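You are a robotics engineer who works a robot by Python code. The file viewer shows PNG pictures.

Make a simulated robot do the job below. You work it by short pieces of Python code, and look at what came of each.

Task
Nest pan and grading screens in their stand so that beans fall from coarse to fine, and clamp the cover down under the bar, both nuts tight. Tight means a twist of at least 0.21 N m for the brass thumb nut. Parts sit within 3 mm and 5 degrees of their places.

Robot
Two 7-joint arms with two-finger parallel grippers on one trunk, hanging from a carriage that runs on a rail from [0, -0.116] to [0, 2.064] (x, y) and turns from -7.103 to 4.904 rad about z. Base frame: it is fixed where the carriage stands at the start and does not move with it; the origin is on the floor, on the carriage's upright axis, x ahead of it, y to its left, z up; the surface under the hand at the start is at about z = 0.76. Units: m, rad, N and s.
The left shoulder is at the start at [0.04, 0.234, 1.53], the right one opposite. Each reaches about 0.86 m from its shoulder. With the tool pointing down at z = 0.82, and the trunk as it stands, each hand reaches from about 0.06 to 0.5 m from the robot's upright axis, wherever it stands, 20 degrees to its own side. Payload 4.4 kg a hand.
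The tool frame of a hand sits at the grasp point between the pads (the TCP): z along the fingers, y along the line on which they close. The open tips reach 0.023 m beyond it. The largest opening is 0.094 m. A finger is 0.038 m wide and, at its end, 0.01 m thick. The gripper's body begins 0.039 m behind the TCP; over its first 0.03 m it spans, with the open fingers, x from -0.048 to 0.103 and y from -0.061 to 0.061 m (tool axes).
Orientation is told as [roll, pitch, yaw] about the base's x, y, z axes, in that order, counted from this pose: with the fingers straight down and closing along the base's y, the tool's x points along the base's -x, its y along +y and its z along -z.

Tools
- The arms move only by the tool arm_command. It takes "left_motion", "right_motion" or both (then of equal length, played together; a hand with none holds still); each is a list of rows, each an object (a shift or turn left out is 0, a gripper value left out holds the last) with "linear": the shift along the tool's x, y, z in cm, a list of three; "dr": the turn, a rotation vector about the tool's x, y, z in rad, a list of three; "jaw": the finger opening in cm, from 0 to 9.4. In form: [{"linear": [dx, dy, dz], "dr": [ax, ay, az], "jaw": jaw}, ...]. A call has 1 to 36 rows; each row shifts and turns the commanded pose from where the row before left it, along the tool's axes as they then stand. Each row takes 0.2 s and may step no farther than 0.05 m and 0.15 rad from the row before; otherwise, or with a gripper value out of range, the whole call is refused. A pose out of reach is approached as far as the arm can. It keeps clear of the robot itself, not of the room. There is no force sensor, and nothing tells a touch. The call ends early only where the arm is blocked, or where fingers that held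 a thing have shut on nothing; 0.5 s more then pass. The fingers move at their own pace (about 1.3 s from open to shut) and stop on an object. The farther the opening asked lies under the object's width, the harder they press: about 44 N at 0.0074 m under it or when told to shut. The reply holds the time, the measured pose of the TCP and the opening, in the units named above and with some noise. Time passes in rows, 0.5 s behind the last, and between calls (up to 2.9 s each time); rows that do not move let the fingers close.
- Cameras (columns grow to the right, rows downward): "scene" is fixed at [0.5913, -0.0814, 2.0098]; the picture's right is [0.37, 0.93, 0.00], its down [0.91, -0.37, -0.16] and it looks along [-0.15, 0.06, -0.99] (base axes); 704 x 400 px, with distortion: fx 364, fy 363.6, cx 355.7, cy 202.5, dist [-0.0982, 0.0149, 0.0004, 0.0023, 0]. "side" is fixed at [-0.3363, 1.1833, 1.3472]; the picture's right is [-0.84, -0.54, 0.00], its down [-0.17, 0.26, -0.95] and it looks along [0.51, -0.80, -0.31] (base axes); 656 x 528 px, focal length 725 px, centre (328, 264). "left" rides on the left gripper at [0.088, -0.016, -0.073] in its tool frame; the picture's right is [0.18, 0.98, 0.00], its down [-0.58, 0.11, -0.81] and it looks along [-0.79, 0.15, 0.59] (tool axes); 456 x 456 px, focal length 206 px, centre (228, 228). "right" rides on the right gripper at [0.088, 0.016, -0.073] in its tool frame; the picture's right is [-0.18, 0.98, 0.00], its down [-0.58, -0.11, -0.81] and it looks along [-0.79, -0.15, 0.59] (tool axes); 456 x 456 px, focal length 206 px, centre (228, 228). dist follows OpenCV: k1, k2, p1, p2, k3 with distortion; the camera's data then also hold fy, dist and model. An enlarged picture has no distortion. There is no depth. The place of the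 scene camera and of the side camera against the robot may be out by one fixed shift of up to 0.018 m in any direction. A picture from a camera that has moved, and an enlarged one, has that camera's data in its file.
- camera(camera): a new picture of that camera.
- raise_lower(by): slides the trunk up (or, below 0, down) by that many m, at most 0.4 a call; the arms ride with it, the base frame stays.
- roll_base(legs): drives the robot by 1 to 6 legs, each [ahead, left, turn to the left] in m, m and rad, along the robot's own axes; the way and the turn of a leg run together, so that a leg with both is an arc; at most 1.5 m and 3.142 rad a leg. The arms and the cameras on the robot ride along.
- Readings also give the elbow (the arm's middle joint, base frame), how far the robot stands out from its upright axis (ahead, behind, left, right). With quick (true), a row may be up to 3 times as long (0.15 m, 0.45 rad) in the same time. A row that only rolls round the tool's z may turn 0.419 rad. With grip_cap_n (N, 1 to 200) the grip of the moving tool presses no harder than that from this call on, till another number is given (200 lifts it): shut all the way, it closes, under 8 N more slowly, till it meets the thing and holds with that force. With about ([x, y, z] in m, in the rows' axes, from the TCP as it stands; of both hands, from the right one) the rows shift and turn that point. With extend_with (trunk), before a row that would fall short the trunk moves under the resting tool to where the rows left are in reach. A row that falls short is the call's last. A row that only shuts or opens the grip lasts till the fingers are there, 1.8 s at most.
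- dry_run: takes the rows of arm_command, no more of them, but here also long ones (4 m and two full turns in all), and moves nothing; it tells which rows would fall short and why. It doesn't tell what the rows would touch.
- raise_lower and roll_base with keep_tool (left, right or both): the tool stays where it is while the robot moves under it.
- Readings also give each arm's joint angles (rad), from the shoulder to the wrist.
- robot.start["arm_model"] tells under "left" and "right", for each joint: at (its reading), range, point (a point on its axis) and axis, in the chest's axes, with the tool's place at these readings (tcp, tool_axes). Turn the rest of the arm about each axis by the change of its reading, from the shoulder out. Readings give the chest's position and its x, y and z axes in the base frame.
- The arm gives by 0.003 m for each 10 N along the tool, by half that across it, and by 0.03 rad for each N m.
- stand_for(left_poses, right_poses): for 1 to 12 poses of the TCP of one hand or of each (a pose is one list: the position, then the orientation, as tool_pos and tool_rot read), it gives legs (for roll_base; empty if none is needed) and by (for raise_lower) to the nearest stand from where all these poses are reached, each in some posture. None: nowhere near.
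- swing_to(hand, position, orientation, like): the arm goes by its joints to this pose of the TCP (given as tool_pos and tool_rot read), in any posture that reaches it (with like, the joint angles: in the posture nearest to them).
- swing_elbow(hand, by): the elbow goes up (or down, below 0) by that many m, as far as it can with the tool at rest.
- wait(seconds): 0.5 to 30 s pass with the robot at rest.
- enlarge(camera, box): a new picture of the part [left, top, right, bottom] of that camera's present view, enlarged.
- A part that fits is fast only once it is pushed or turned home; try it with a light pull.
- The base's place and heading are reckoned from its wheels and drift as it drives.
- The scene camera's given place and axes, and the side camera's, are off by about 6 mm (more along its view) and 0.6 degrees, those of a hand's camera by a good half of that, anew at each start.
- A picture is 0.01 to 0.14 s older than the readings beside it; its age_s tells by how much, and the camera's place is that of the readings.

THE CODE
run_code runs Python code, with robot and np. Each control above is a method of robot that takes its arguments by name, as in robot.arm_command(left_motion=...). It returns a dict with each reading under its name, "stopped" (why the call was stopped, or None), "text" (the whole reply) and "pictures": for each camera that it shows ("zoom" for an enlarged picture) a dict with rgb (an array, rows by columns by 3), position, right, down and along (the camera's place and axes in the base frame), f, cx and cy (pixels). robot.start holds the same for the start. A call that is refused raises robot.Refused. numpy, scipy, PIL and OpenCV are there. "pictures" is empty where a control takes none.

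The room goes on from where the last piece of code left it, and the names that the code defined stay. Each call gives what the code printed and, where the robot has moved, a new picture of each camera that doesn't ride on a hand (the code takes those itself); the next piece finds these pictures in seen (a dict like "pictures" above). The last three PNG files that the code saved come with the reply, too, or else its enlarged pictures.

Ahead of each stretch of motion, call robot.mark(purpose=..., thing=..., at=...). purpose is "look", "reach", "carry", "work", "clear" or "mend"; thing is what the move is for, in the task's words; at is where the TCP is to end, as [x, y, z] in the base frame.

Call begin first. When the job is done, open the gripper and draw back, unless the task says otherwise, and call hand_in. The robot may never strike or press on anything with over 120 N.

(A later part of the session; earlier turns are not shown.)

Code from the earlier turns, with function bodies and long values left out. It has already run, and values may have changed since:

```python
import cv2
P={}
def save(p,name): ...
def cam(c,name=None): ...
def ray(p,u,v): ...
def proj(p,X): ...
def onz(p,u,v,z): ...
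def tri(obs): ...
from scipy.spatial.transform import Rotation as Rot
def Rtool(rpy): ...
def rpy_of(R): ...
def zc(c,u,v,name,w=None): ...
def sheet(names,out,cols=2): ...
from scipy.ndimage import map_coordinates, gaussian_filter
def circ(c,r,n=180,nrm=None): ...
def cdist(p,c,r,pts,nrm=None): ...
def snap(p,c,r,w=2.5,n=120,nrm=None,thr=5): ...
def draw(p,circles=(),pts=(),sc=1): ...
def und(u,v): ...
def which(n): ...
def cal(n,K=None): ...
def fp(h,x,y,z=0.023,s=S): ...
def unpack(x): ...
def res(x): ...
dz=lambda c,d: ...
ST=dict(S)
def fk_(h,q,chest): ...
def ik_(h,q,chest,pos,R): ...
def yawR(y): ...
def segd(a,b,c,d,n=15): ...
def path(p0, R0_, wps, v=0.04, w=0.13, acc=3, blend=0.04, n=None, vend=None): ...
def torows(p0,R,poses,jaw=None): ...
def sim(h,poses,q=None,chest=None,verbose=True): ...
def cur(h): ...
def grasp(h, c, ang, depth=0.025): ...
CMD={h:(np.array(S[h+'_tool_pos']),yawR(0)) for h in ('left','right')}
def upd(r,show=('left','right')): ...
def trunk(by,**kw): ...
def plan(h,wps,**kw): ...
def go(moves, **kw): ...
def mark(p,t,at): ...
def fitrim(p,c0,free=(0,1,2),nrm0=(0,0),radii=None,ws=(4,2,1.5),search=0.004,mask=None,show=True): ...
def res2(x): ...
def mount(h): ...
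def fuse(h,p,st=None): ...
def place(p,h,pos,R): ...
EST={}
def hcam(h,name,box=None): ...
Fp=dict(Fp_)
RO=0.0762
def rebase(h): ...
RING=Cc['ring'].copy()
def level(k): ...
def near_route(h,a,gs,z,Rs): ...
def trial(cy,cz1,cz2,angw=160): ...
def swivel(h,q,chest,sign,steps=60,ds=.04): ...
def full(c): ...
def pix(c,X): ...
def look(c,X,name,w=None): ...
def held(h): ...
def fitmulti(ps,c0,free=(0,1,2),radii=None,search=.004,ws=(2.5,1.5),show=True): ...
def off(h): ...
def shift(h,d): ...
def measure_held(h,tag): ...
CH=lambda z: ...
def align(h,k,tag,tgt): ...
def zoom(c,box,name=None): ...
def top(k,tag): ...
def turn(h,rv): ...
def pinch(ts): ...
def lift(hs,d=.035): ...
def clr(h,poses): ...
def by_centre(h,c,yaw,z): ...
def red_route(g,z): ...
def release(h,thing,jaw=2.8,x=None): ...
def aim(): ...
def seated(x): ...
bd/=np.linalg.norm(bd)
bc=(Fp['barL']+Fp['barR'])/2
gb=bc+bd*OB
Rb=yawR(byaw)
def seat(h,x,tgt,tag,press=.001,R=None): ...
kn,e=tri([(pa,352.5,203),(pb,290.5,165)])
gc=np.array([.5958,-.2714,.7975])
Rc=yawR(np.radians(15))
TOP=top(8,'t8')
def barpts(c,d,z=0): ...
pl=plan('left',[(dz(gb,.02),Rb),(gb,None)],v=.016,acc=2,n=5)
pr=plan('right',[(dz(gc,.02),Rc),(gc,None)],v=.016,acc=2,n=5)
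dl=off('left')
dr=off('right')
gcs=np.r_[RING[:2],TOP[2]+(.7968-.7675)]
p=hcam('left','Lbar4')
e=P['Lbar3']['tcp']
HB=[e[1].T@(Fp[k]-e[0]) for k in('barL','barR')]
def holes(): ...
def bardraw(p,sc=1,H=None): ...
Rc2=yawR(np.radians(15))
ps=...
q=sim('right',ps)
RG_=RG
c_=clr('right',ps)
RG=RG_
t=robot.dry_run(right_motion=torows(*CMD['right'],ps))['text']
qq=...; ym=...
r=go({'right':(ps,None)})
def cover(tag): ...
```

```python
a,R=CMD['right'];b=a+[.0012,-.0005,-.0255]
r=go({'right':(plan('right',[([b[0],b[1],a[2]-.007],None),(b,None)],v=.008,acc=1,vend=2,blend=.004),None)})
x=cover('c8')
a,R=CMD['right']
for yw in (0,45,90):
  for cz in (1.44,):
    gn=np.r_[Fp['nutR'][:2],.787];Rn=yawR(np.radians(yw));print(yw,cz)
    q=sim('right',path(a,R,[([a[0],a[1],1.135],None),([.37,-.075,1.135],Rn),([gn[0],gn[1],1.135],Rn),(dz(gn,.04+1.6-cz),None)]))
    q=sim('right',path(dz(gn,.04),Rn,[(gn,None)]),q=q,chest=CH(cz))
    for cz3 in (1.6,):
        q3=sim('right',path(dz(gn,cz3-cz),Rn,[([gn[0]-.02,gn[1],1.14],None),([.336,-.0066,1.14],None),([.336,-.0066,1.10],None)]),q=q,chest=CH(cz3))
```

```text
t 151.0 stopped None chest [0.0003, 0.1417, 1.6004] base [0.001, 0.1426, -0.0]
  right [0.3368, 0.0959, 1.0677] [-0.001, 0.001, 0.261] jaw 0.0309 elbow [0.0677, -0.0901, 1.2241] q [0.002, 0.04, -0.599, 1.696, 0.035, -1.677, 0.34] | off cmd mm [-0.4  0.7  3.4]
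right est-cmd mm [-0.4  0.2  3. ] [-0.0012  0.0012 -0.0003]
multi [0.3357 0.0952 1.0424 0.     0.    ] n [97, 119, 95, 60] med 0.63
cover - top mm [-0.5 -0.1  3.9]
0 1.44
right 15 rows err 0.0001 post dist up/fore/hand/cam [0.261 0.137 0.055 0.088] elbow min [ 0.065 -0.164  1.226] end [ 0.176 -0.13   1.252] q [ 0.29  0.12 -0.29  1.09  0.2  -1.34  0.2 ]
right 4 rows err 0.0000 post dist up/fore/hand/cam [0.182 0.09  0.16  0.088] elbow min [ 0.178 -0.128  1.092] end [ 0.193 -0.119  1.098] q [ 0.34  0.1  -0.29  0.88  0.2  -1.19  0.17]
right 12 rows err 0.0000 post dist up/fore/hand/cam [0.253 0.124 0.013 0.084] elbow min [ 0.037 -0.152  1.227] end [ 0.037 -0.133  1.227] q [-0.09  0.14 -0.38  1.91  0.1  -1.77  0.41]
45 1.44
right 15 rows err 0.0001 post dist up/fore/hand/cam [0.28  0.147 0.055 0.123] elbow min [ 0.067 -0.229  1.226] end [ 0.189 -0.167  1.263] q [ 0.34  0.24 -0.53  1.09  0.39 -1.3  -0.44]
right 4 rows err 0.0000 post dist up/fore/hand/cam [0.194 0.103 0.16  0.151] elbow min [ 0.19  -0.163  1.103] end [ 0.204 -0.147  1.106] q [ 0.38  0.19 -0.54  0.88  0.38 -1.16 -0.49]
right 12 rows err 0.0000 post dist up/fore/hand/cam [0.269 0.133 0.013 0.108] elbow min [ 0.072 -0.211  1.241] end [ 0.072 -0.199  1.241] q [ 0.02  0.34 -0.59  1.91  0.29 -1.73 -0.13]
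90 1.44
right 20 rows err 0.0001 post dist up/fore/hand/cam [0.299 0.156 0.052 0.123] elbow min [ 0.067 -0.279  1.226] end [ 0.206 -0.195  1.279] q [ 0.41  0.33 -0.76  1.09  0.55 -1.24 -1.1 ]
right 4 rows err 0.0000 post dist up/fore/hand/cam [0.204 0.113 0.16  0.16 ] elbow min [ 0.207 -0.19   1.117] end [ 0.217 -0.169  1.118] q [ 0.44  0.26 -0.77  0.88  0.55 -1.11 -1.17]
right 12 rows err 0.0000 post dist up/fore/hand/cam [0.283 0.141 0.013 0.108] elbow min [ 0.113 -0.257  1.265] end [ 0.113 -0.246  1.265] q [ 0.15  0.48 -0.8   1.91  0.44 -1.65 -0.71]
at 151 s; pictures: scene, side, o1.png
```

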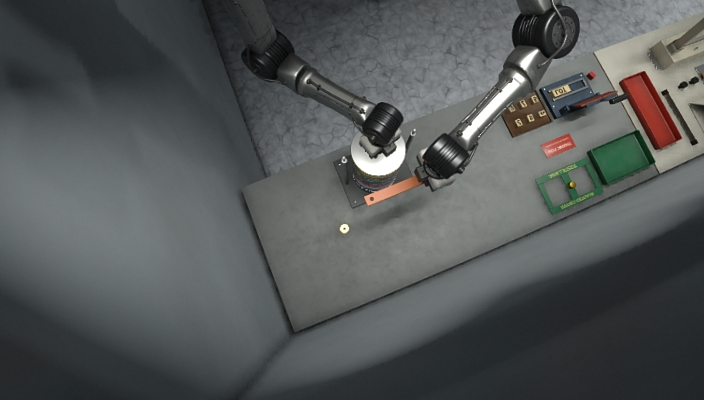

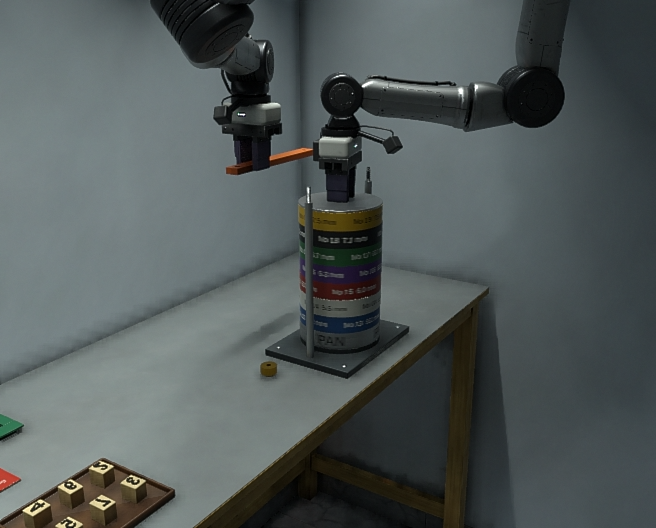

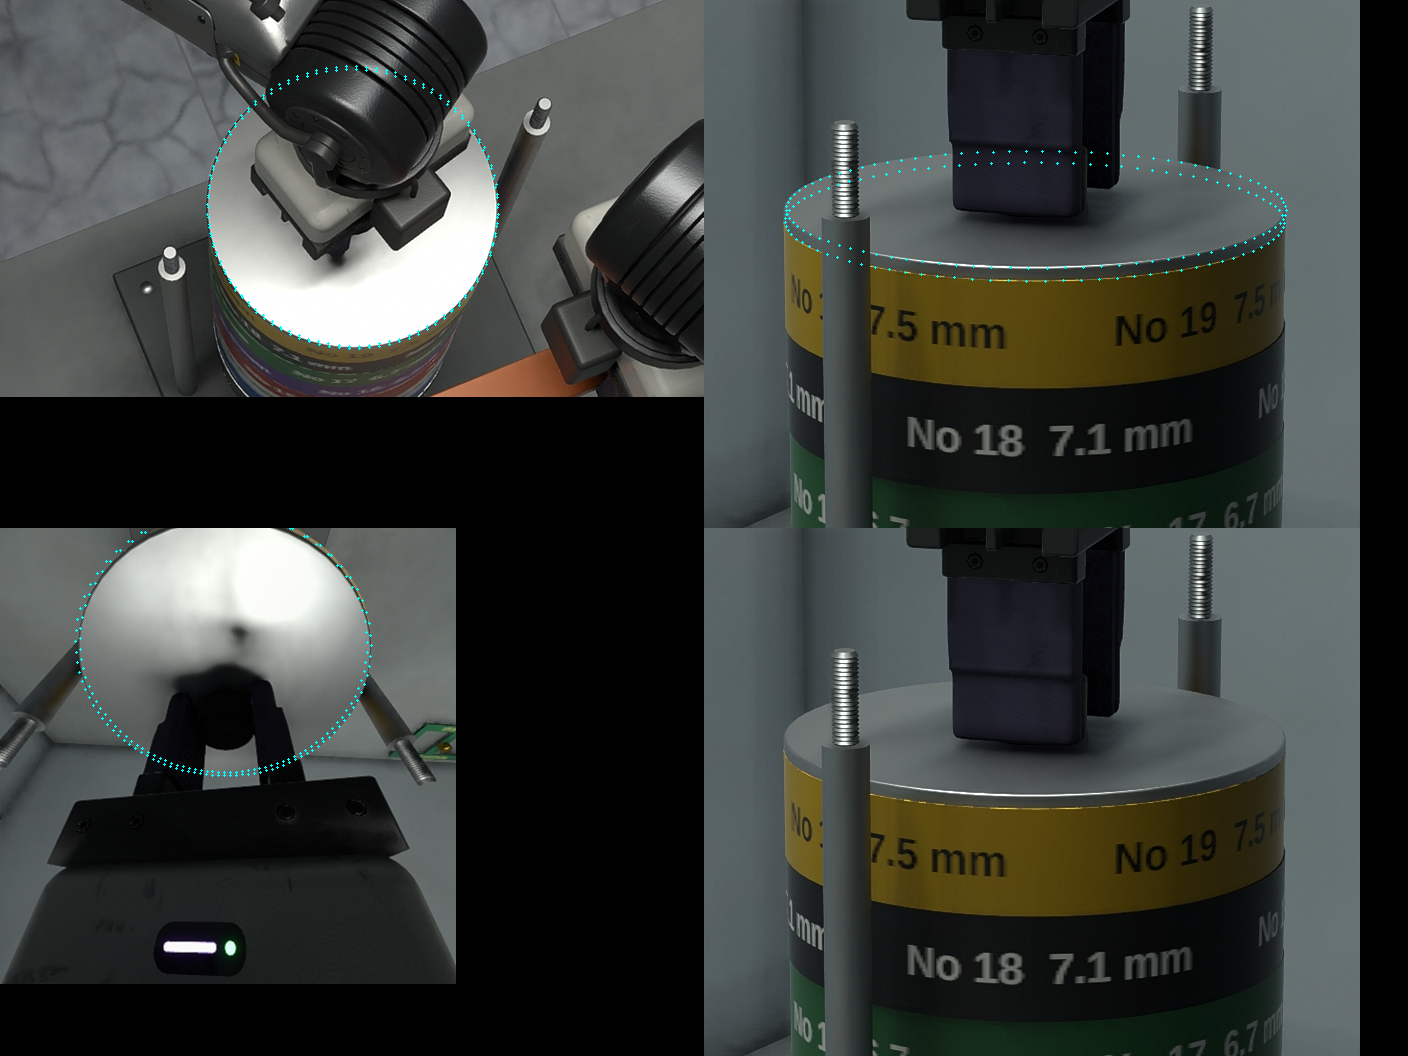

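```python
a,R=CMD['right'];w=np.array([.44,-.135,1.11])
mark('clear','cover',w)
a1=dz(a,.003)
ps=[(a1,R),(a1,R)]+path(a1,R,[([a[0],a[1],1.138],None),([.365,-.075,1.138],yawR(np.radians(40))),(w,yawR(np.radians(55)))],blend=.03);sim('right',ps)
r=go({'right':(ps,{1:5.0})});assert not r['stopped']
# studs afresh, while nothing hides them
for k in('studL','studR'): look('scene',Fp[k],'A'+k,60);look('side',dz(Fp[k],-.01),'S'+k,56)
sheet([draw(cal(c+k),[(Fp[k],.004),(Fp['sh'+k[-1]],.007)]) for k in('studL','studR') for c in 'AS'],'o1')
def barpose(HB,TL,TR,z):
    d=TL-TR;hb=HB[0]-HB[1];R=yawR(np.arctan2(d[1],d[0])-np.pi);e=R@hb
    R=Rot.from_rotvec([0,0,np.arctan2(d[1],d[0])-np.arctan2(e[1],e[0])]).as_matrix()@R
    return np.r_[(TL+TR)[:2]/2,z]-R@(HB[0]+HB[1])/2,R
gh,Rh=barpose(HB,Fp['studL'],Fp['studR'],1.0877+.012+.007);print(gh)
mark('carry','bar',dz(gh,-.034))
ps=plan('left',[(dz(gh,.018)+[.03,0,0],Rh),(dz(gh,.012),None),(gh,None)],v=.025,blend=.02,vend=6);sim('left',ps)
r=go({'left':(ps,None)});assert not r['stopped']
p=hcam('left','Lbar5');off('left');print(holes())
pa=look('scene',holes()[1],'Abar5',60);pb=look('side',(holes()[0]+holes()[1])/2,'Sbar5',100);pz=hcam('left','Lbar5z',[190,50,310,170])
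sheet([bardraw(pa),bardraw(pb),draw(p,[(Fp['studL'],.004),(Fp['studR'],.004)]),draw(pz,[(Fp['studL'],.004)])],'o2')
```

```text
right 14 rows err 0.0001 post dist up/fore/hand/cam [0.31  0.164 0.054 0.119] elbow min [ 0.067 -0.26   1.226] end [ 0.138 -0.26   1.278] q [ 0.21  0.5  -0.45  1.66  0.54 -1.63 -0.52]
t 154.8 stopped None chest [0.0003, 0.1417, 1.6002] base [0.001, 0.1426, -0.0]
  right [0.4373, -0.1335, 1.1114] [0.0, 0.001, 0.963] jaw 0.0501 elbow [0.1349, -0.2619, 1.2773] q [0.206, 0.504, -0.456, 1.672, 0.541, -1.632, -0.515] | off cmd mm [-2.7  1.5  1.4]
[0.3366 0.153  1.1177]
left 11 rows err 0.0000 post dist up/fore/hand/cam [0.368 0.197 0.055 0.112] elbow min [0.281 0.459 1.328] end [0.281 0.472 1.328] q [ 0.72  0.34 -1.54  1.78  0.73 -1.49 -0.11]
t 157.4 stopped None chest [0.0002, 0.1417, 1.6002] base [0.001, 0.1426, -0.0]
  left [0.3351, 0.1537, 1.1176] [0.002, 0.003, -1.578] jaw 0.025 elbow [0.2811, 0.4746, 1.3276] q [0.712, 0.337, -1.534, 1.78, 0.724, -1.501, -0.119] | off cmd mm [-1.5  0.7 -0.1]
left est-cmd mm [-1.4  0.2 -0.8] [ 0.0028 -0.0017 -0.0024]
[array([0.3349, 0.1981, 1.1059]), array([ 0.3344, -0.0063,  1.1055])]
at 157 s; pictures: scene, side, o1.png, o2.png
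```

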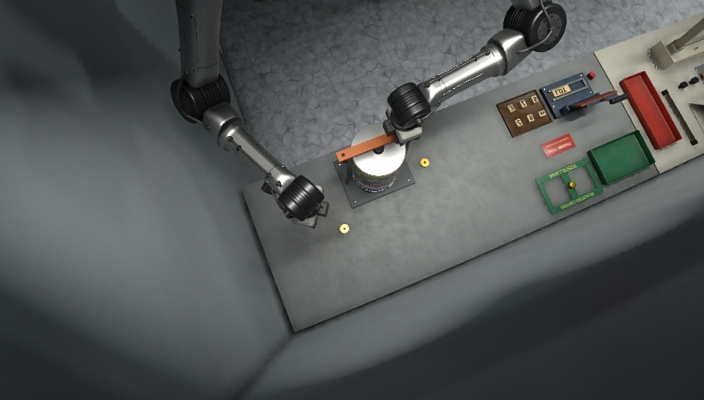

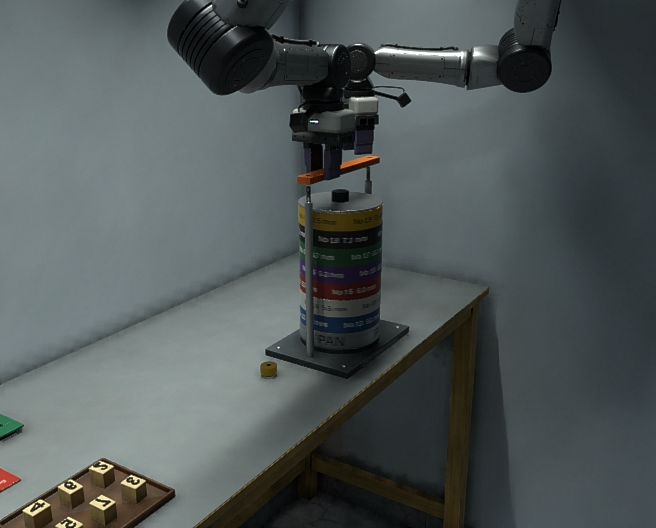

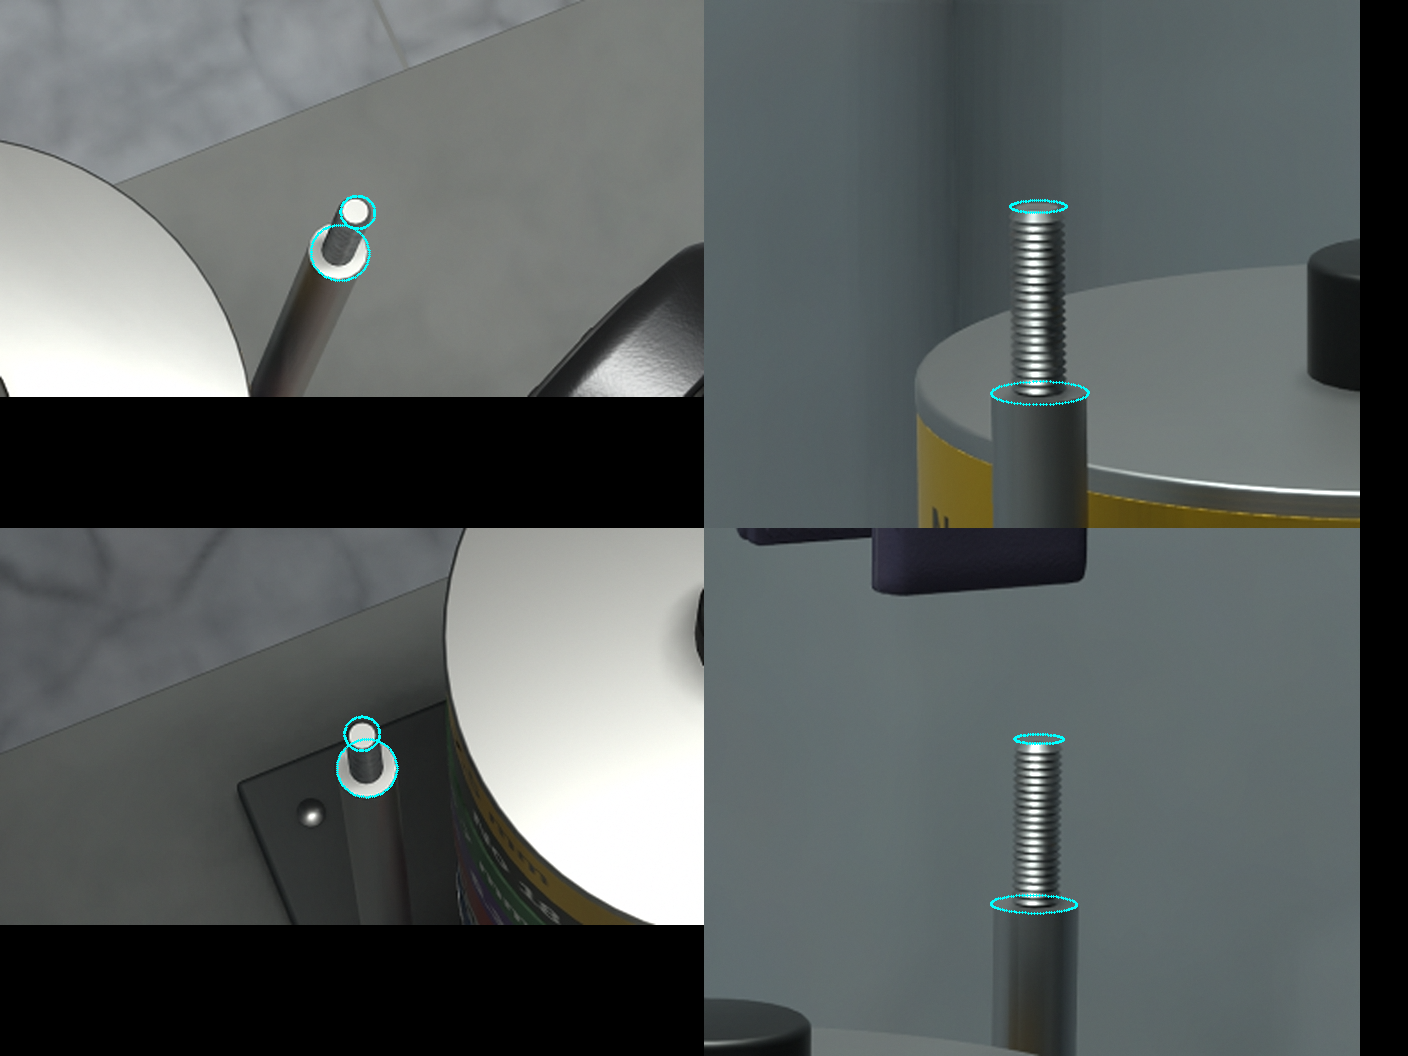

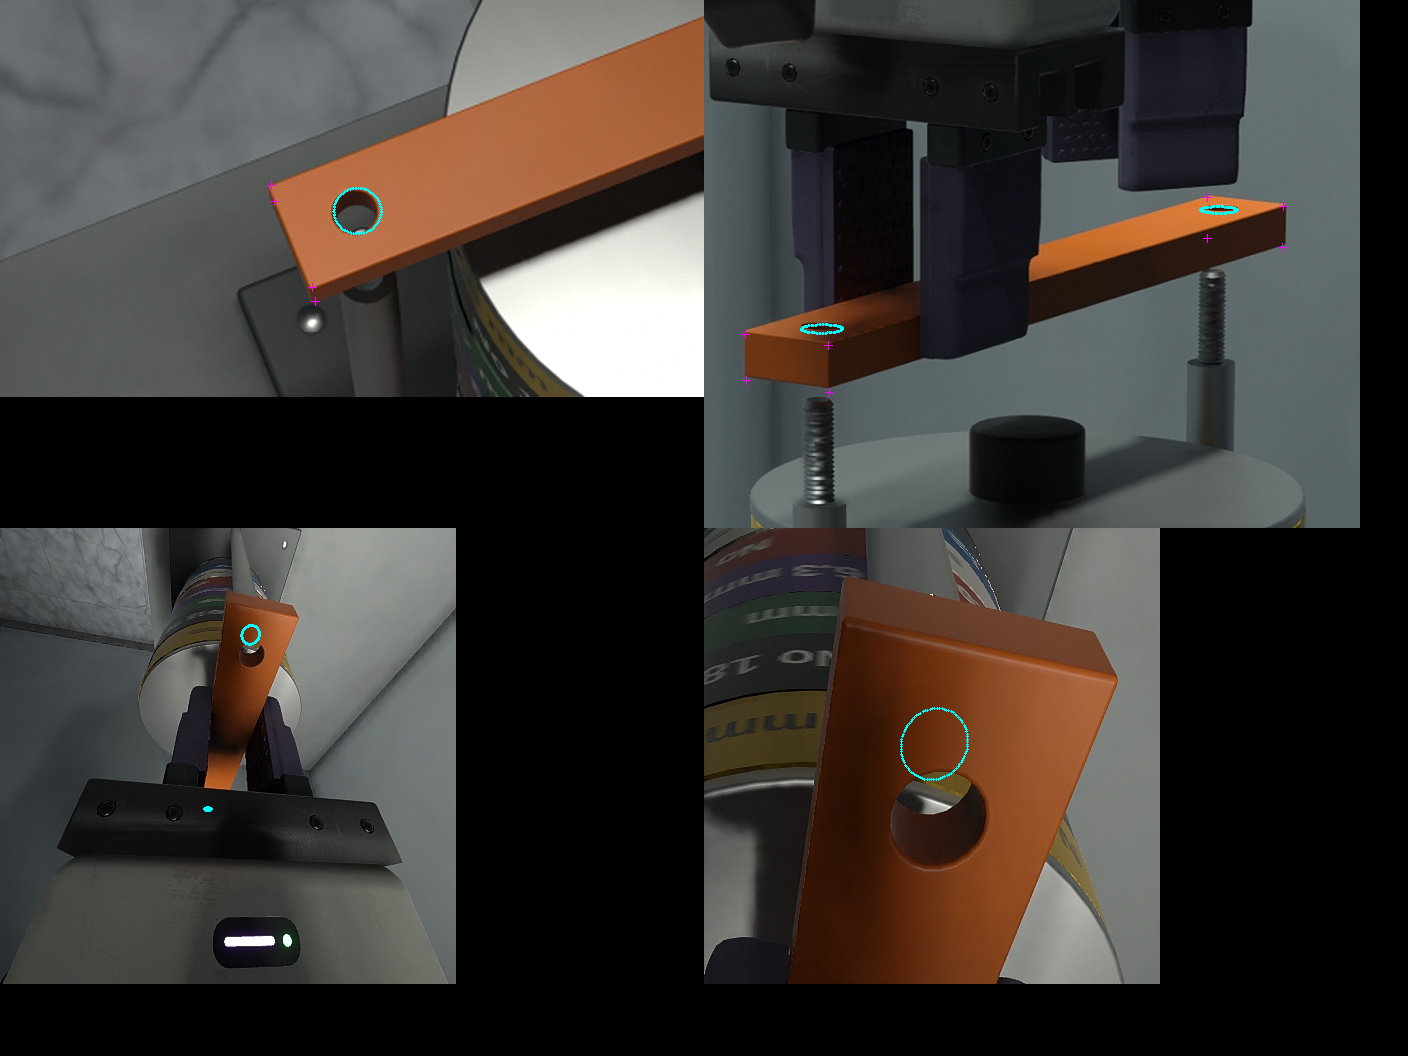

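```python
def blob(p,X,r,dark=True):
    u,v=proj(p,X)[0];g=p['rgb'][...,0].astype(float);yy,xx=np.mgrid[:g.shape[0],:g.shape[1]]
    q=proj(p,circ(X,r,40));m=np.zeros(g.shape,np.uint8);cv2.fillPoly(m,[np.int32(q)],1);m=m>0
    lo,hi=np.percentile(g[m],[8,92]);k=m&((g<(lo*.25+hi*.75)) if dark else (g>(lo+hi)/2))
    return xx[k].mean()+.5,yy[k].mean()+.5
SL,e1=tri([(cal('AstudL'),355.5,211),(cal('SstudL'),333,205.5)]);SR,e2=tri([(cal('AstudR'),362,207),(cal('SstudR'),334,211.5)]);print(SL,SR,e1,e2)
def barcheck(tag):
    H=holes();pa=look('scene',H[1],'Ab'+tag,60);pl=look('side',dz(H[0],-.012),'Sl'+tag,56);pr=look('side',dz(H[1],-.012),'Sr'+tag,56)
    hr=fitmulti([pa,pr],H[1],radii=[(.0053,0)],search=.002,ws=(3,2))[:3]
    hl=fitmulti([pl],[H[0][0],hr[1]+SL[1]-SR[1],H[0][2]],free=(0,2),radii=[(.0053,0)],search=0,ws=(6,4,2))[:3]
    print('holeL-studL',((hl-SL)*1000).round(1),'holeR-studR',((hr-SR)*1000).round(1))
    sheet([bardraw(i,H=[hl,hr]) for i in (pa,pl,pr,look('scene',(hl+hr)/2,'Abb',100))],'o1');return hl,hr
hl,hr=barcheck('6')
```

```text
[0.336  0.1977 1.0877] [ 0.3364 -0.0067  1.0876] [np.float64(0.000416691152591368), np.float64(0.00041669115259141456)] [np.float64(2.749222464271068e-05), np.float64(2.7492224642611926e-05)]
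multi [ 0.3344 -0.007   1.106   0.      0.    ] n [147, 116] med 0.62
multi [0.3353 0.1974 1.1066 0.     0.    ] n [111] med 0.48
holeL-studL [-0.7 -0.3 18.8] holeR-studR [-2.  -0.3 18.4]
at 157 s; pictures: o1.png
```

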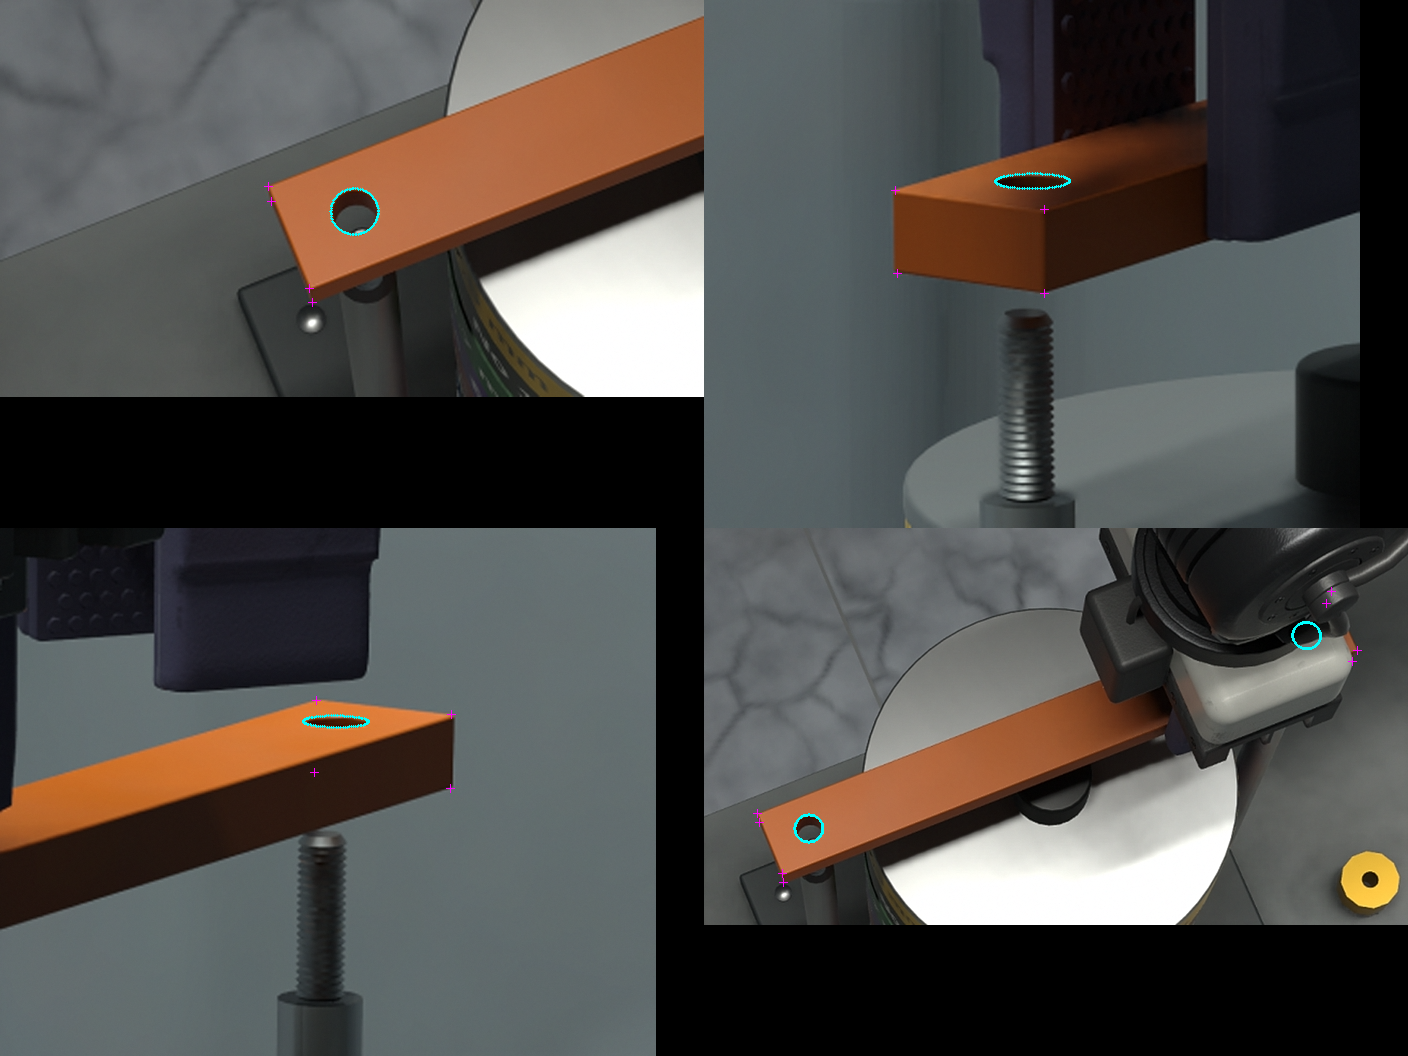

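```python
def barfix(hl,hr,down,g=.85):
    a,R=CMD['left'];eL,eR=(hl-SL)[:2],(hr-SR)[:2];t=.22
    d=-(eL*(1-t)+eR*t)*g;th=-(eR[0]-eL[0])/.2044*g
    return a+np.r_[d,-down],Rot.from_rotvec([0,0,th]).as_matrix()@R
b,R=barfix(hl,hr,.0045)
r=go({'left':(plan('left',[(b,R)],v=.003,acc=1),None)})
hcam('left','Lbar7');off('left');hl,hr=barcheck('7')
```

```text
t 158.2 stopped None chest [0.0003, 0.1417, 1.6002] base [0.001, 0.1426, -0.0]
  left [0.3365, 0.1525, 1.1143] [0.002, 0.006, -1.568] jaw 0.025 elbow [0.2789, 0.4707, 1.3241] q [0.709, 0.333, -1.532, 1.765, 0.721, -1.494, -0.117] | off cmd mm [-1.  -0.7  1.1]
left est-cmd mm [-0.6 -0.7  1. ] [ 0.0052 -0.0022  0.0023]
multi [ 0.3372 -0.0074  1.1022  0.      0.    ] n [141, 115] med 0.63
multi [0.3361 0.197  1.1031 0.     0.    ] n [113] med 0.54
holeL-studL [ 0.1 -0.7 15.4] holeR-studR [ 0.9 -0.7 14.6]
at 158 s; pictures: scene, side, o1.png
```

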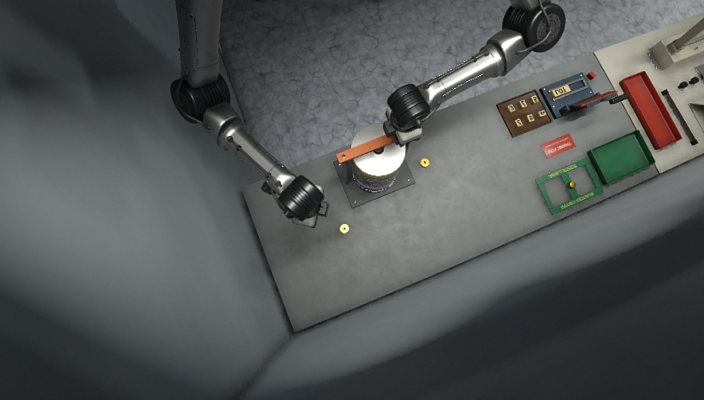

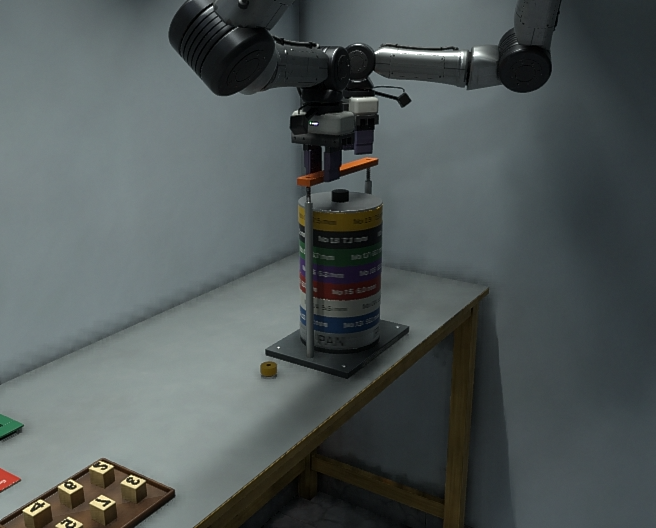

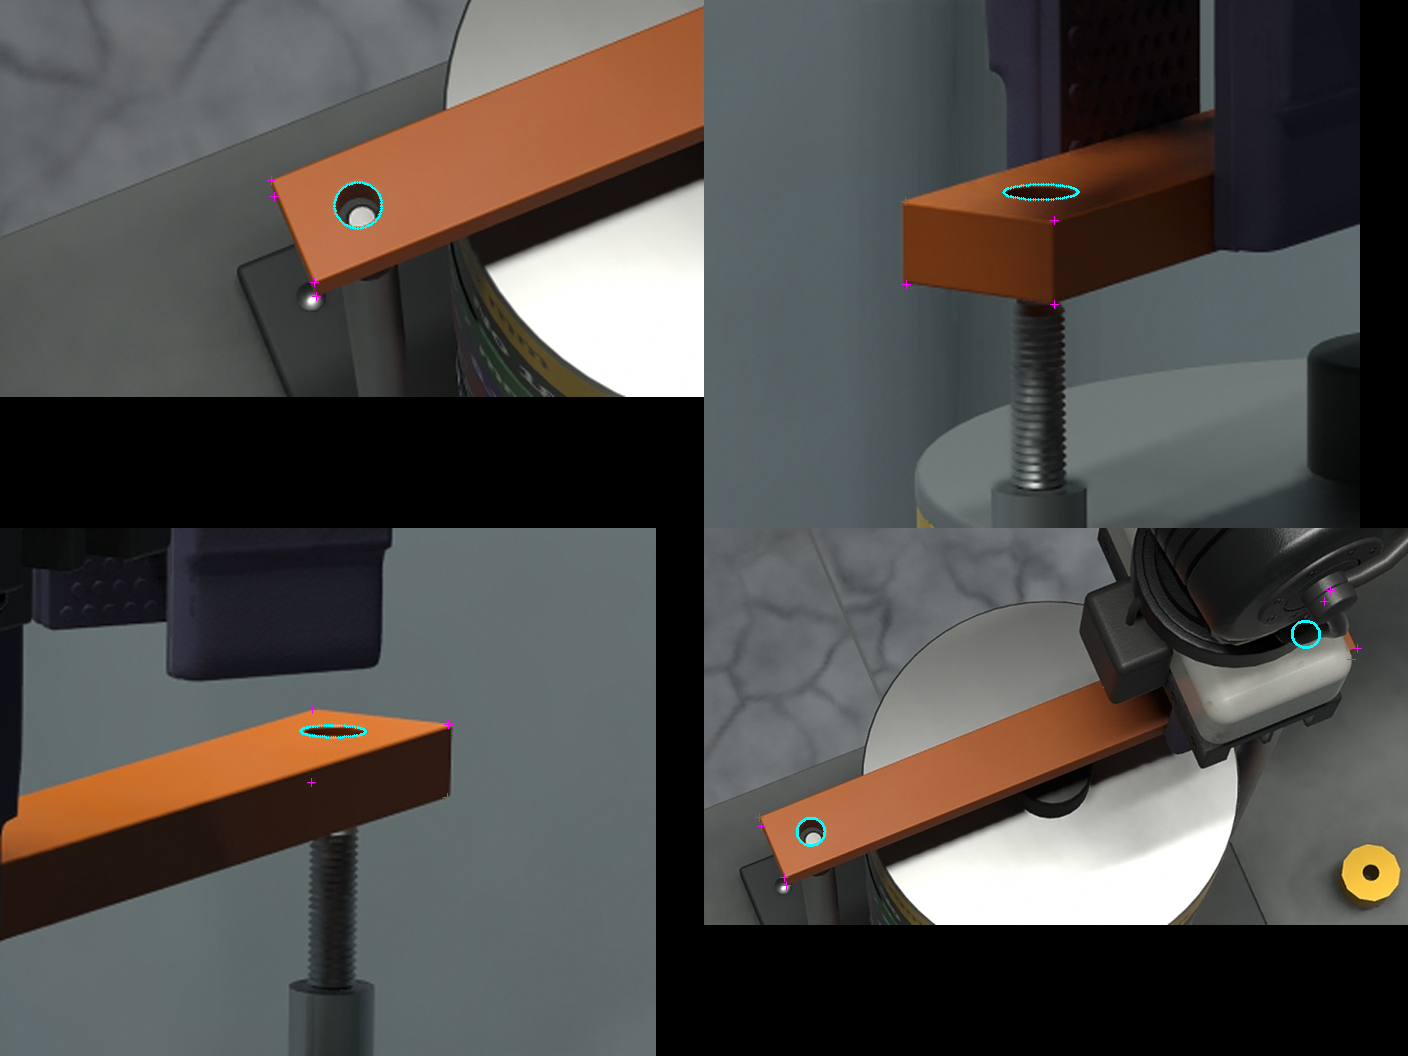

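```python
b,R=barfix(hl,hr,.0015,g=.55);R=Rot.from_rotvec([-.002,0,0]).as_matrix()@R
r=go({'left':(plan('left',[(b,R),(dz(b,-.007),None)],v=.003,acc=1,blend=.001),None)})
hcam('left','Lbar8');d=off('left');hl,hr=barcheck('8')
assert hl[2]-SL[2]<.009 and hr[2]-SR[2]<.009
down=(hl[2]+hr[2])/2-1.0725+.001
b,R=barfix(hl,hr,down,g=.5)
r=go({'left':(plan('left',[(b,R)],v=.007,acc=1,vend=2),None)})
hcam('left','Lbar9');d=off('left');hl,hr=barcheck('9')
```

```text
t 159.3 stopped None chest [0.0003, 0.1418, 1.6002] base [0.001, 0.1427, -0.0]
  left [0.3371, 0.1536, 1.1047] [0.002, 0.005, -1.569] jaw 0.025 elbow [0.2749, 0.4681, 1.3214] q [0.7, 0.33, -1.538, 1.744, 0.714, -1.477, -0.124] | off cmd mm [-0.2 -0.   0. ]
left est-cmd mm [-0.9 -0.5  0.3] [ 0.0069 -0.0016  0.0039]
multi [ 0.337  -0.0071  1.0937  0.      0.    ] n [150, 100] med 0.68
multi [0.3361 0.1973 1.0949 0.     0.    ] n [117] med 0.41
holeL-studL [ 0.1 -0.4  7.2] holeR-studR [ 0.6 -0.4  6.1]
t 160.5 stopped None chest [0.0003, 0.1418, 1.6003] base [0.001, 0.1427, -0.0]
  left [0.3382, 0.152, 1.0852] [0.001, -0.001, -1.57] jaw 0.025 elbow [0.2693, 0.4647, 1.3175] q [0.679, 0.319, -1.548, 1.681, 0.695, -1.422, -0.148] | off cmd mm [ 1.  -1.9  3.3]
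left est-cmd mm [-0.1 -1.7  2.6] [ 0.0014 -0.001   0.0038]
multi [ 0.3373 -0.0077  1.0725  0.      0.    ] n [117, 124] med 0.48
multi [0.3365 0.1968 1.073  0.     0.    ] n [124] med 0.53
holeL-studL [  0.5  -0.9 -14.7] holeR-studR [  0.9  -0.9 -15.1]
at 161 s; pictures: scene, side, o1.png
```

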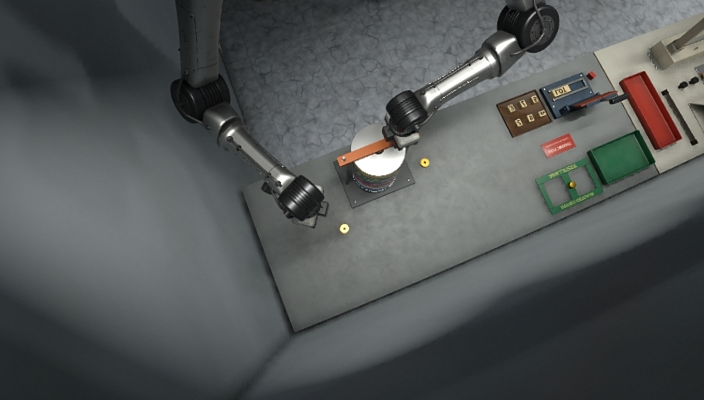

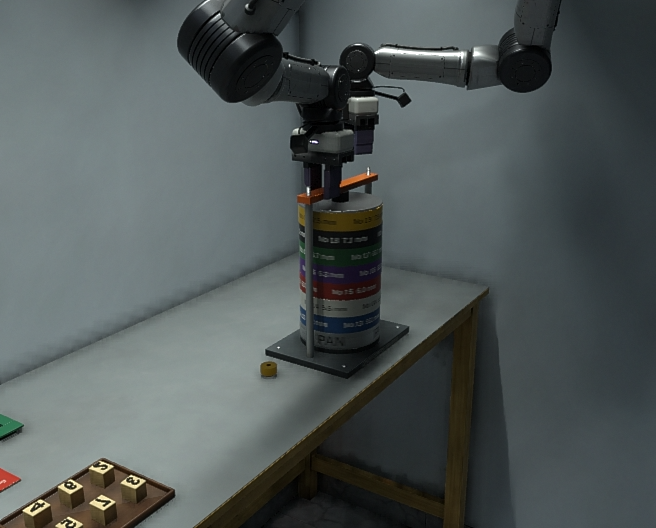

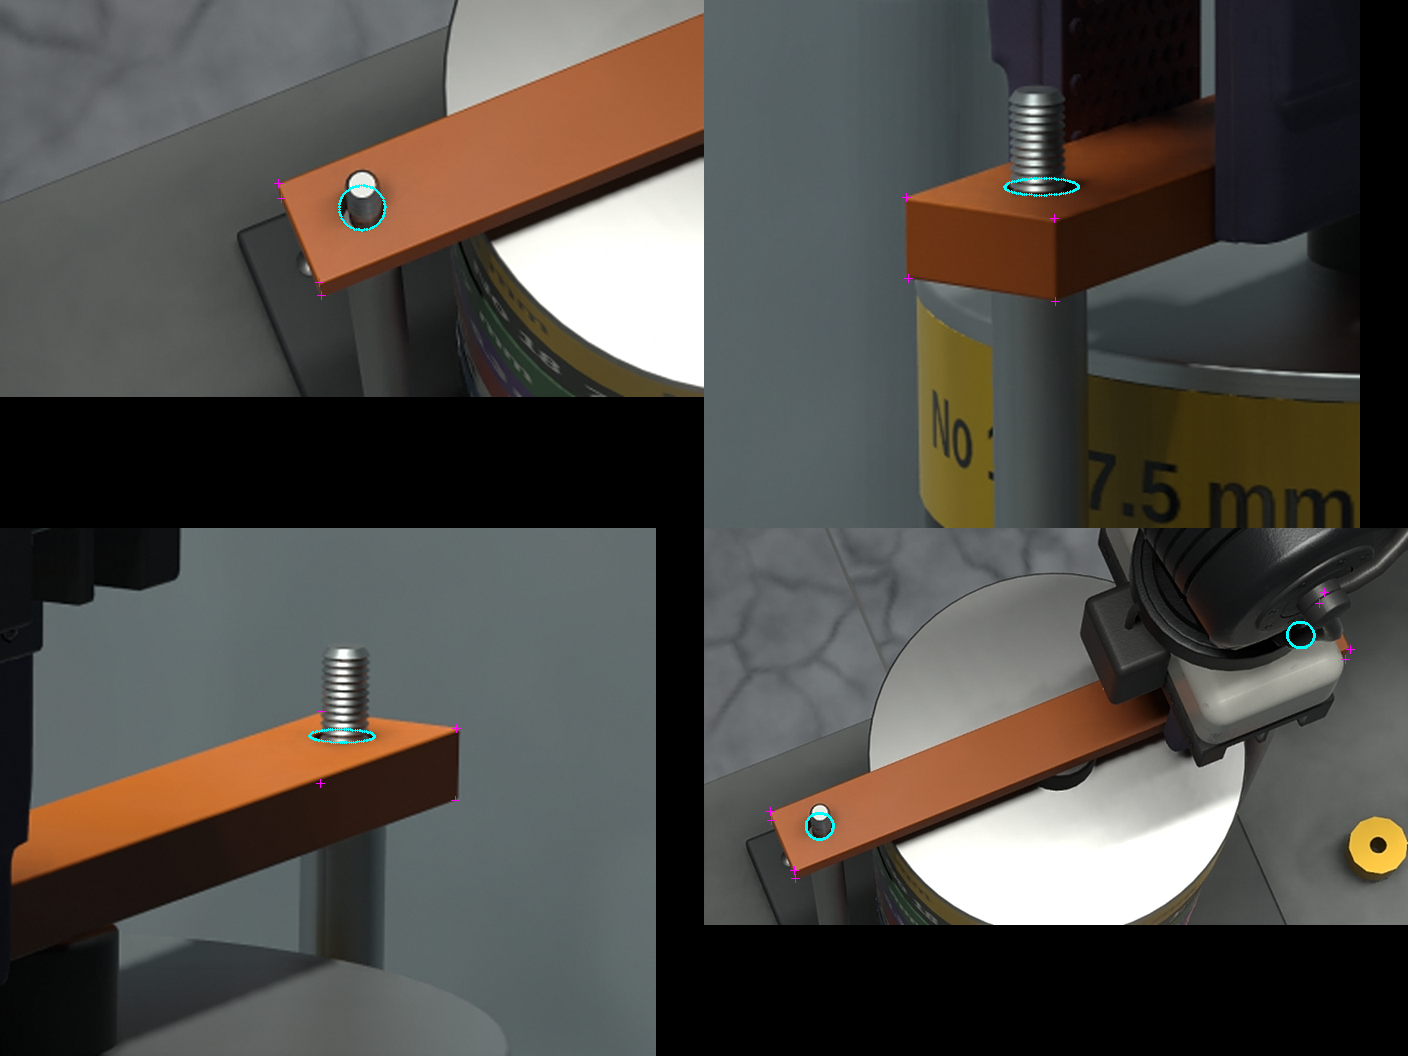

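```python
ims=[];NA={}
for k in('nutL','nutR'):
    pa=look('scene',Fp[k],'A'+k,40);c=Fp[k].copy();g=pa['rgb'][...,0].astype(float)
    for it in range(2):
        th=np.radians(np.arange(0,360,2));rr=np.arange(.012,.020,.00005);rad=[]
        for t in th:
            q=proj(pa,c+np.outer(rr,[np.cos(t),np.sin(t),0]));v=map_coordinates(g,[q[:,1]-.5,q[:,0]-.5],order=1);rad.append(rr[np.argmax(v<(v[0]+v[-1])/2)])
        rad=np.array(rad);f1=(rad*np.exp(1j*th)).mean()*2;c[:2]+=[f1.real,f1.imag]
    sp_=[abs((rad*np.exp(1j*n*th)).mean())*2000 for n in range(8,20)];n=8+int(np.argmax(sp_));ph=np.angle((rad*np.exp(1j*n*th)).mean())/n
    NA[k]=np.degrees(ph)+180/n;print(k,c,rad.mean(),n,np.round(sp_,2),'flat normal deg',NA[k])
    ims.append(draw(pa,pts=[c+.0165*np.array([np.cos(ph+i*2*np.pi/n),np.sin(ph+i*2*np.pi/n),0]) for i in range(n)]))
pb=look('side',dz(Fp['nutL'],-.01),'SnutL',40);ims+=[pb['rgb'],draw(pb,[(dz(Fp['nutL'],-d),r_) for d,r_ in((0,.016),(.016,.016),(.019,.01))])]
sheet(ims,'o1')
```

```text
nutL [0.3717 0.2741 0.7787] 0.01476277777777776 12 [0.01 0.01 0.01 0.   0.2  0.   0.01 0.   0.01 0.   0.   0.01] flat normal deg 28.521927517871816
nutR [ 0.4815 -0.0738  0.7787] 0.014768888888888873 12 [0.01 0.01 0.01 0.01 0.2  0.01 0.02 0.01 0.01 0.01 0.01 0.  ] flat normal deg 9.932126249734893
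at 161 s; pictures: o1.png
```

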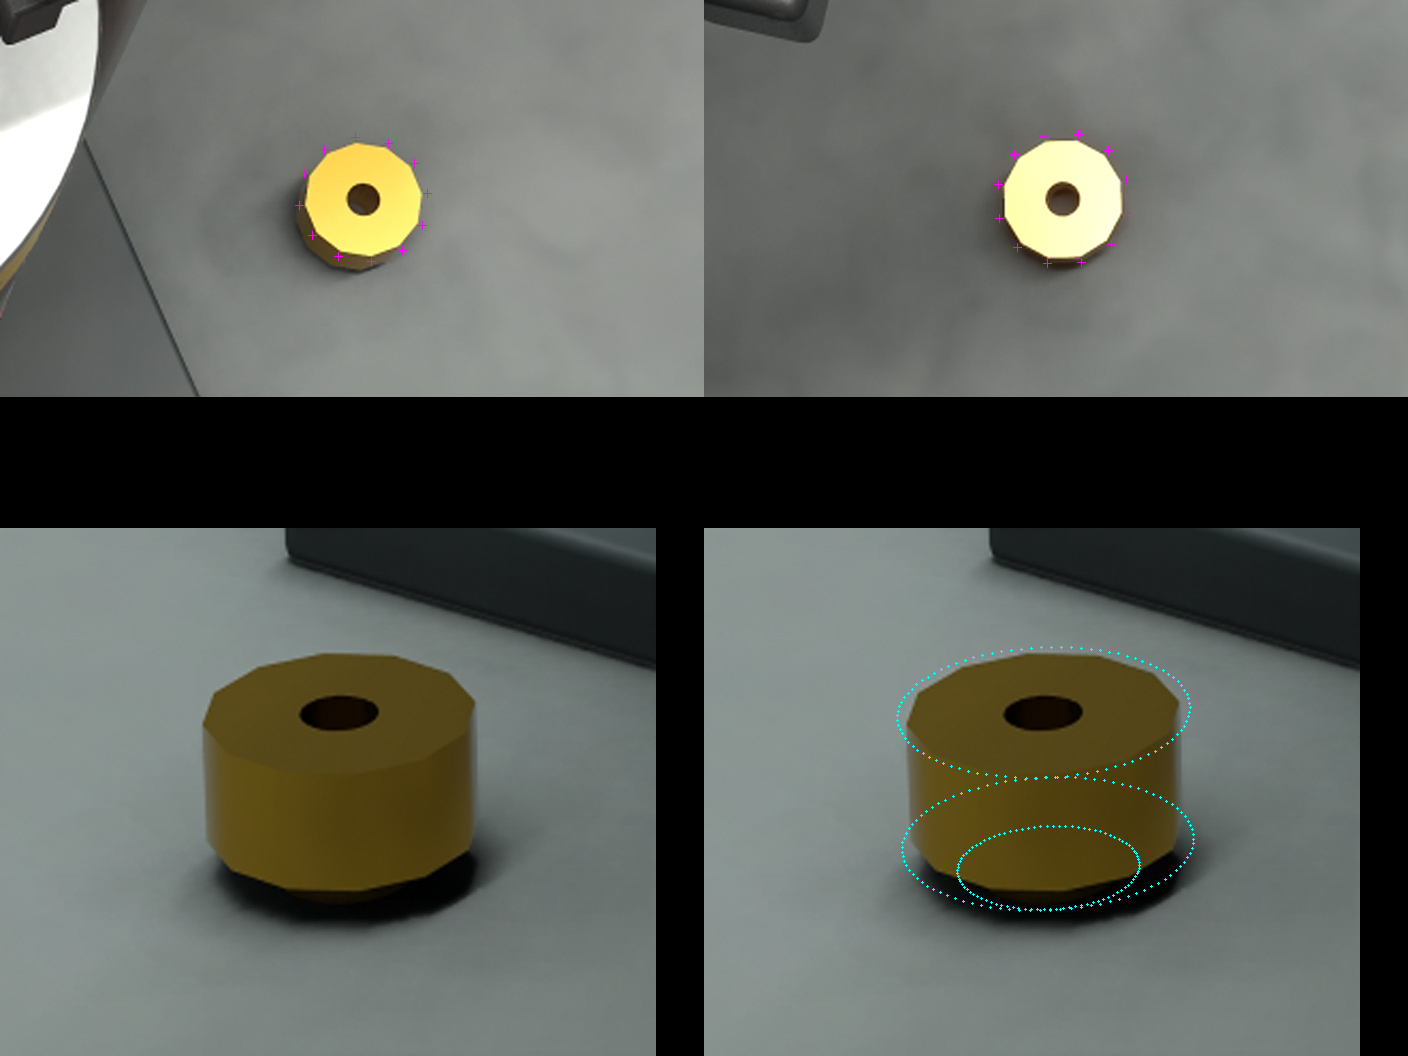

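```python
a,R=CMD['left'];a=a+[0,-.001,.002]
mark('clear','bar',dz(a,.05))
r=go({'left':([(a,R),(a,R)],{1:4.8})})
gnl=np.array([.372,.2743,.789]);gnr=np.array([.4812,-.074,.789]);Rnl=yawR(np.radians(-31.5));Rnr=yawR(np.radians(69.9));OUT=np.array([.014,.028,0])
mark('reach','brass thumb nuts',gnl)
pl=plan('left',[([a[0],a[1],1.138],None),([gnl[0]+OUT[0],gnl[1]+OUT[1],1.138],yawR(np.radians(-50))),(dz(gnl,.05+.16)+OUT,Rnl)],blend=.03);q=sim('left',pl);sim('left',[(dz(gnl,.05)+OUT,Rnl),(gnl,Rnl)],q=q,chest=CH(1.44))
pr=plan('right',[(dz(gnr,.05+.16),Rnr)],n=len(pl));q=sim('right',pr);sim('right',[(dz(gnr,.05),Rnr),(gnr,Rnr)],q=q,chest=CH(1.44))
r=go({'left':(pl,None),'right':(pr,None)});assert not r['stopped']
r=trunk(-.16);assert not r['stopped']
p=hcam('left','Ln1');q=hcam('right','Rn1');off('left');off('right')
nl=fitmulti([p],Fp['nutL'],free=(0,1),radii=[(.0148,0),(.0043,0)],search=.003)[:3];nr=fitmulti([q],Fp['nutR'],free=(0,1),radii=[(.0148,0),(.0043,0)],search=.003)[:3]
sheet([draw(p,[(nl,.0148),(nl,.0043)],sc=2),draw(q,[(nr,.0148),(nr,.0043)],sc=2)],'o1')
```

```text
t 161.4 stopped None chest [0.0003, 0.1417, 1.6002] base [0.001, 0.1426, -0.0]
  left [0.3377, 0.1538, 1.0846] [0.001, -0.001, -1.57] jaw 0.0481 elbow [0.2693, 0.4647, 1.3175] q [0.679, 0.319, -1.546, 1.684, 0.695, -1.424, -0.148] | off cmd mm [0.5 0.9 0.7]
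left 13 rows err 0.0000 post dist up/fore/hand/cam [0.361 0.137 0.046 0.089] elbow min [0.205 0.467 1.302] end [0.205 0.535 1.302] q [ 0.48  0.52 -1.27  1.46  0.66 -1.2   0.42]
left 2 rows err 0.0000 post dist up/fore/hand/cam [0.327 0.084 0.084 0.084] elbow min [0.2   0.495 1.121] end [0.2   0.495 1.121] q [ 0.44  0.4  -1.29  1.28  0.6  -1.1   0.42]
right 13 rows err 0.0000 post dist up/fore/hand/cam [0.294 0.158 0.158 0.161] elbow min [ 0.139 -0.259  1.27 ] end [ 0.194 -0.186  1.271] q [ 0.37  0.3  -0.64  1.15  0.47 -1.31 -0.8 ]
right 2 rows err 0.0000 post dist up/fore/hand/cam [0.2   0.108 0.16  0.16 ] elbow min [ 0.194 -0.186  1.111] end [ 0.209 -0.159  1.111] q [ 0.41  0.23 -0.65  0.89  0.46 -1.14 -0.87]
t 164.5 stopped None chest [0.0004, 0.1419, 1.6032] base [0.001, 0.1427, -0.0]
  left [0.3872, 0.3022, 1.0013] [0.0, 0.004, -0.548] jaw 0.0481 elbow [0.2089, 0.5369, 1.3053] q [0.485, 0.513, -1.276, 1.457, 0.665, -1.199, 0.429] | off cmd mm [ 1.2 -0.1  2.3]
  right [0.4805, -0.0742, 0.9997] [0.002, 0.004, 1.222] jaw 0.0501 elbow [0.1958, -0.1872, 1.2728] q [0.368, 0.305, -0.641, 1.143, 0.471, -1.312, -0.801] | off cmd mm [-0.7 -0.2  0.7]
t 166.9 stopped None chest [-0.0003, 0.1421, 1.442] base [0.001, 0.1426, -0.0]
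  left [0.3861, 0.3029, 0.8428] [0.0, 0.004, -0.548] jaw 0.0481 elbow [0.2068, 0.5357, 1.1477] q [0.49, 0.517, -1.283, 1.461, 0.668, -1.199, 0.435] | off cmd mm [0.1 0.6 3.8]
  right [0.4806, -0.0735, 0.8409] [0.002, 0.004, 1.222] jaw 0.0501 elbow [0.1938, -0.1828, 1.1095] q [0.361, 0.297, -0.621, 1.145, 0.456, -1.319, -0.81] | off cmd mm [-0.6  0.5  1.9]
left est-cmd mm [ 0.1 -0.1  3.5] [0.0021 0.003  0.0019]
right est-cmd mm [-1.5  0.7  1. ] [-0.0028  0.0031  0.002 ]
multi [0.3731 0.2739 0.7787 0.     0.    ] n [124, 150] med 0.24
multi [ 0.4807 -0.0739  0.7787  0.      0.    ] n [150, 150] med 0.28
at 167 s; pictures: scene, side, o1.png
```

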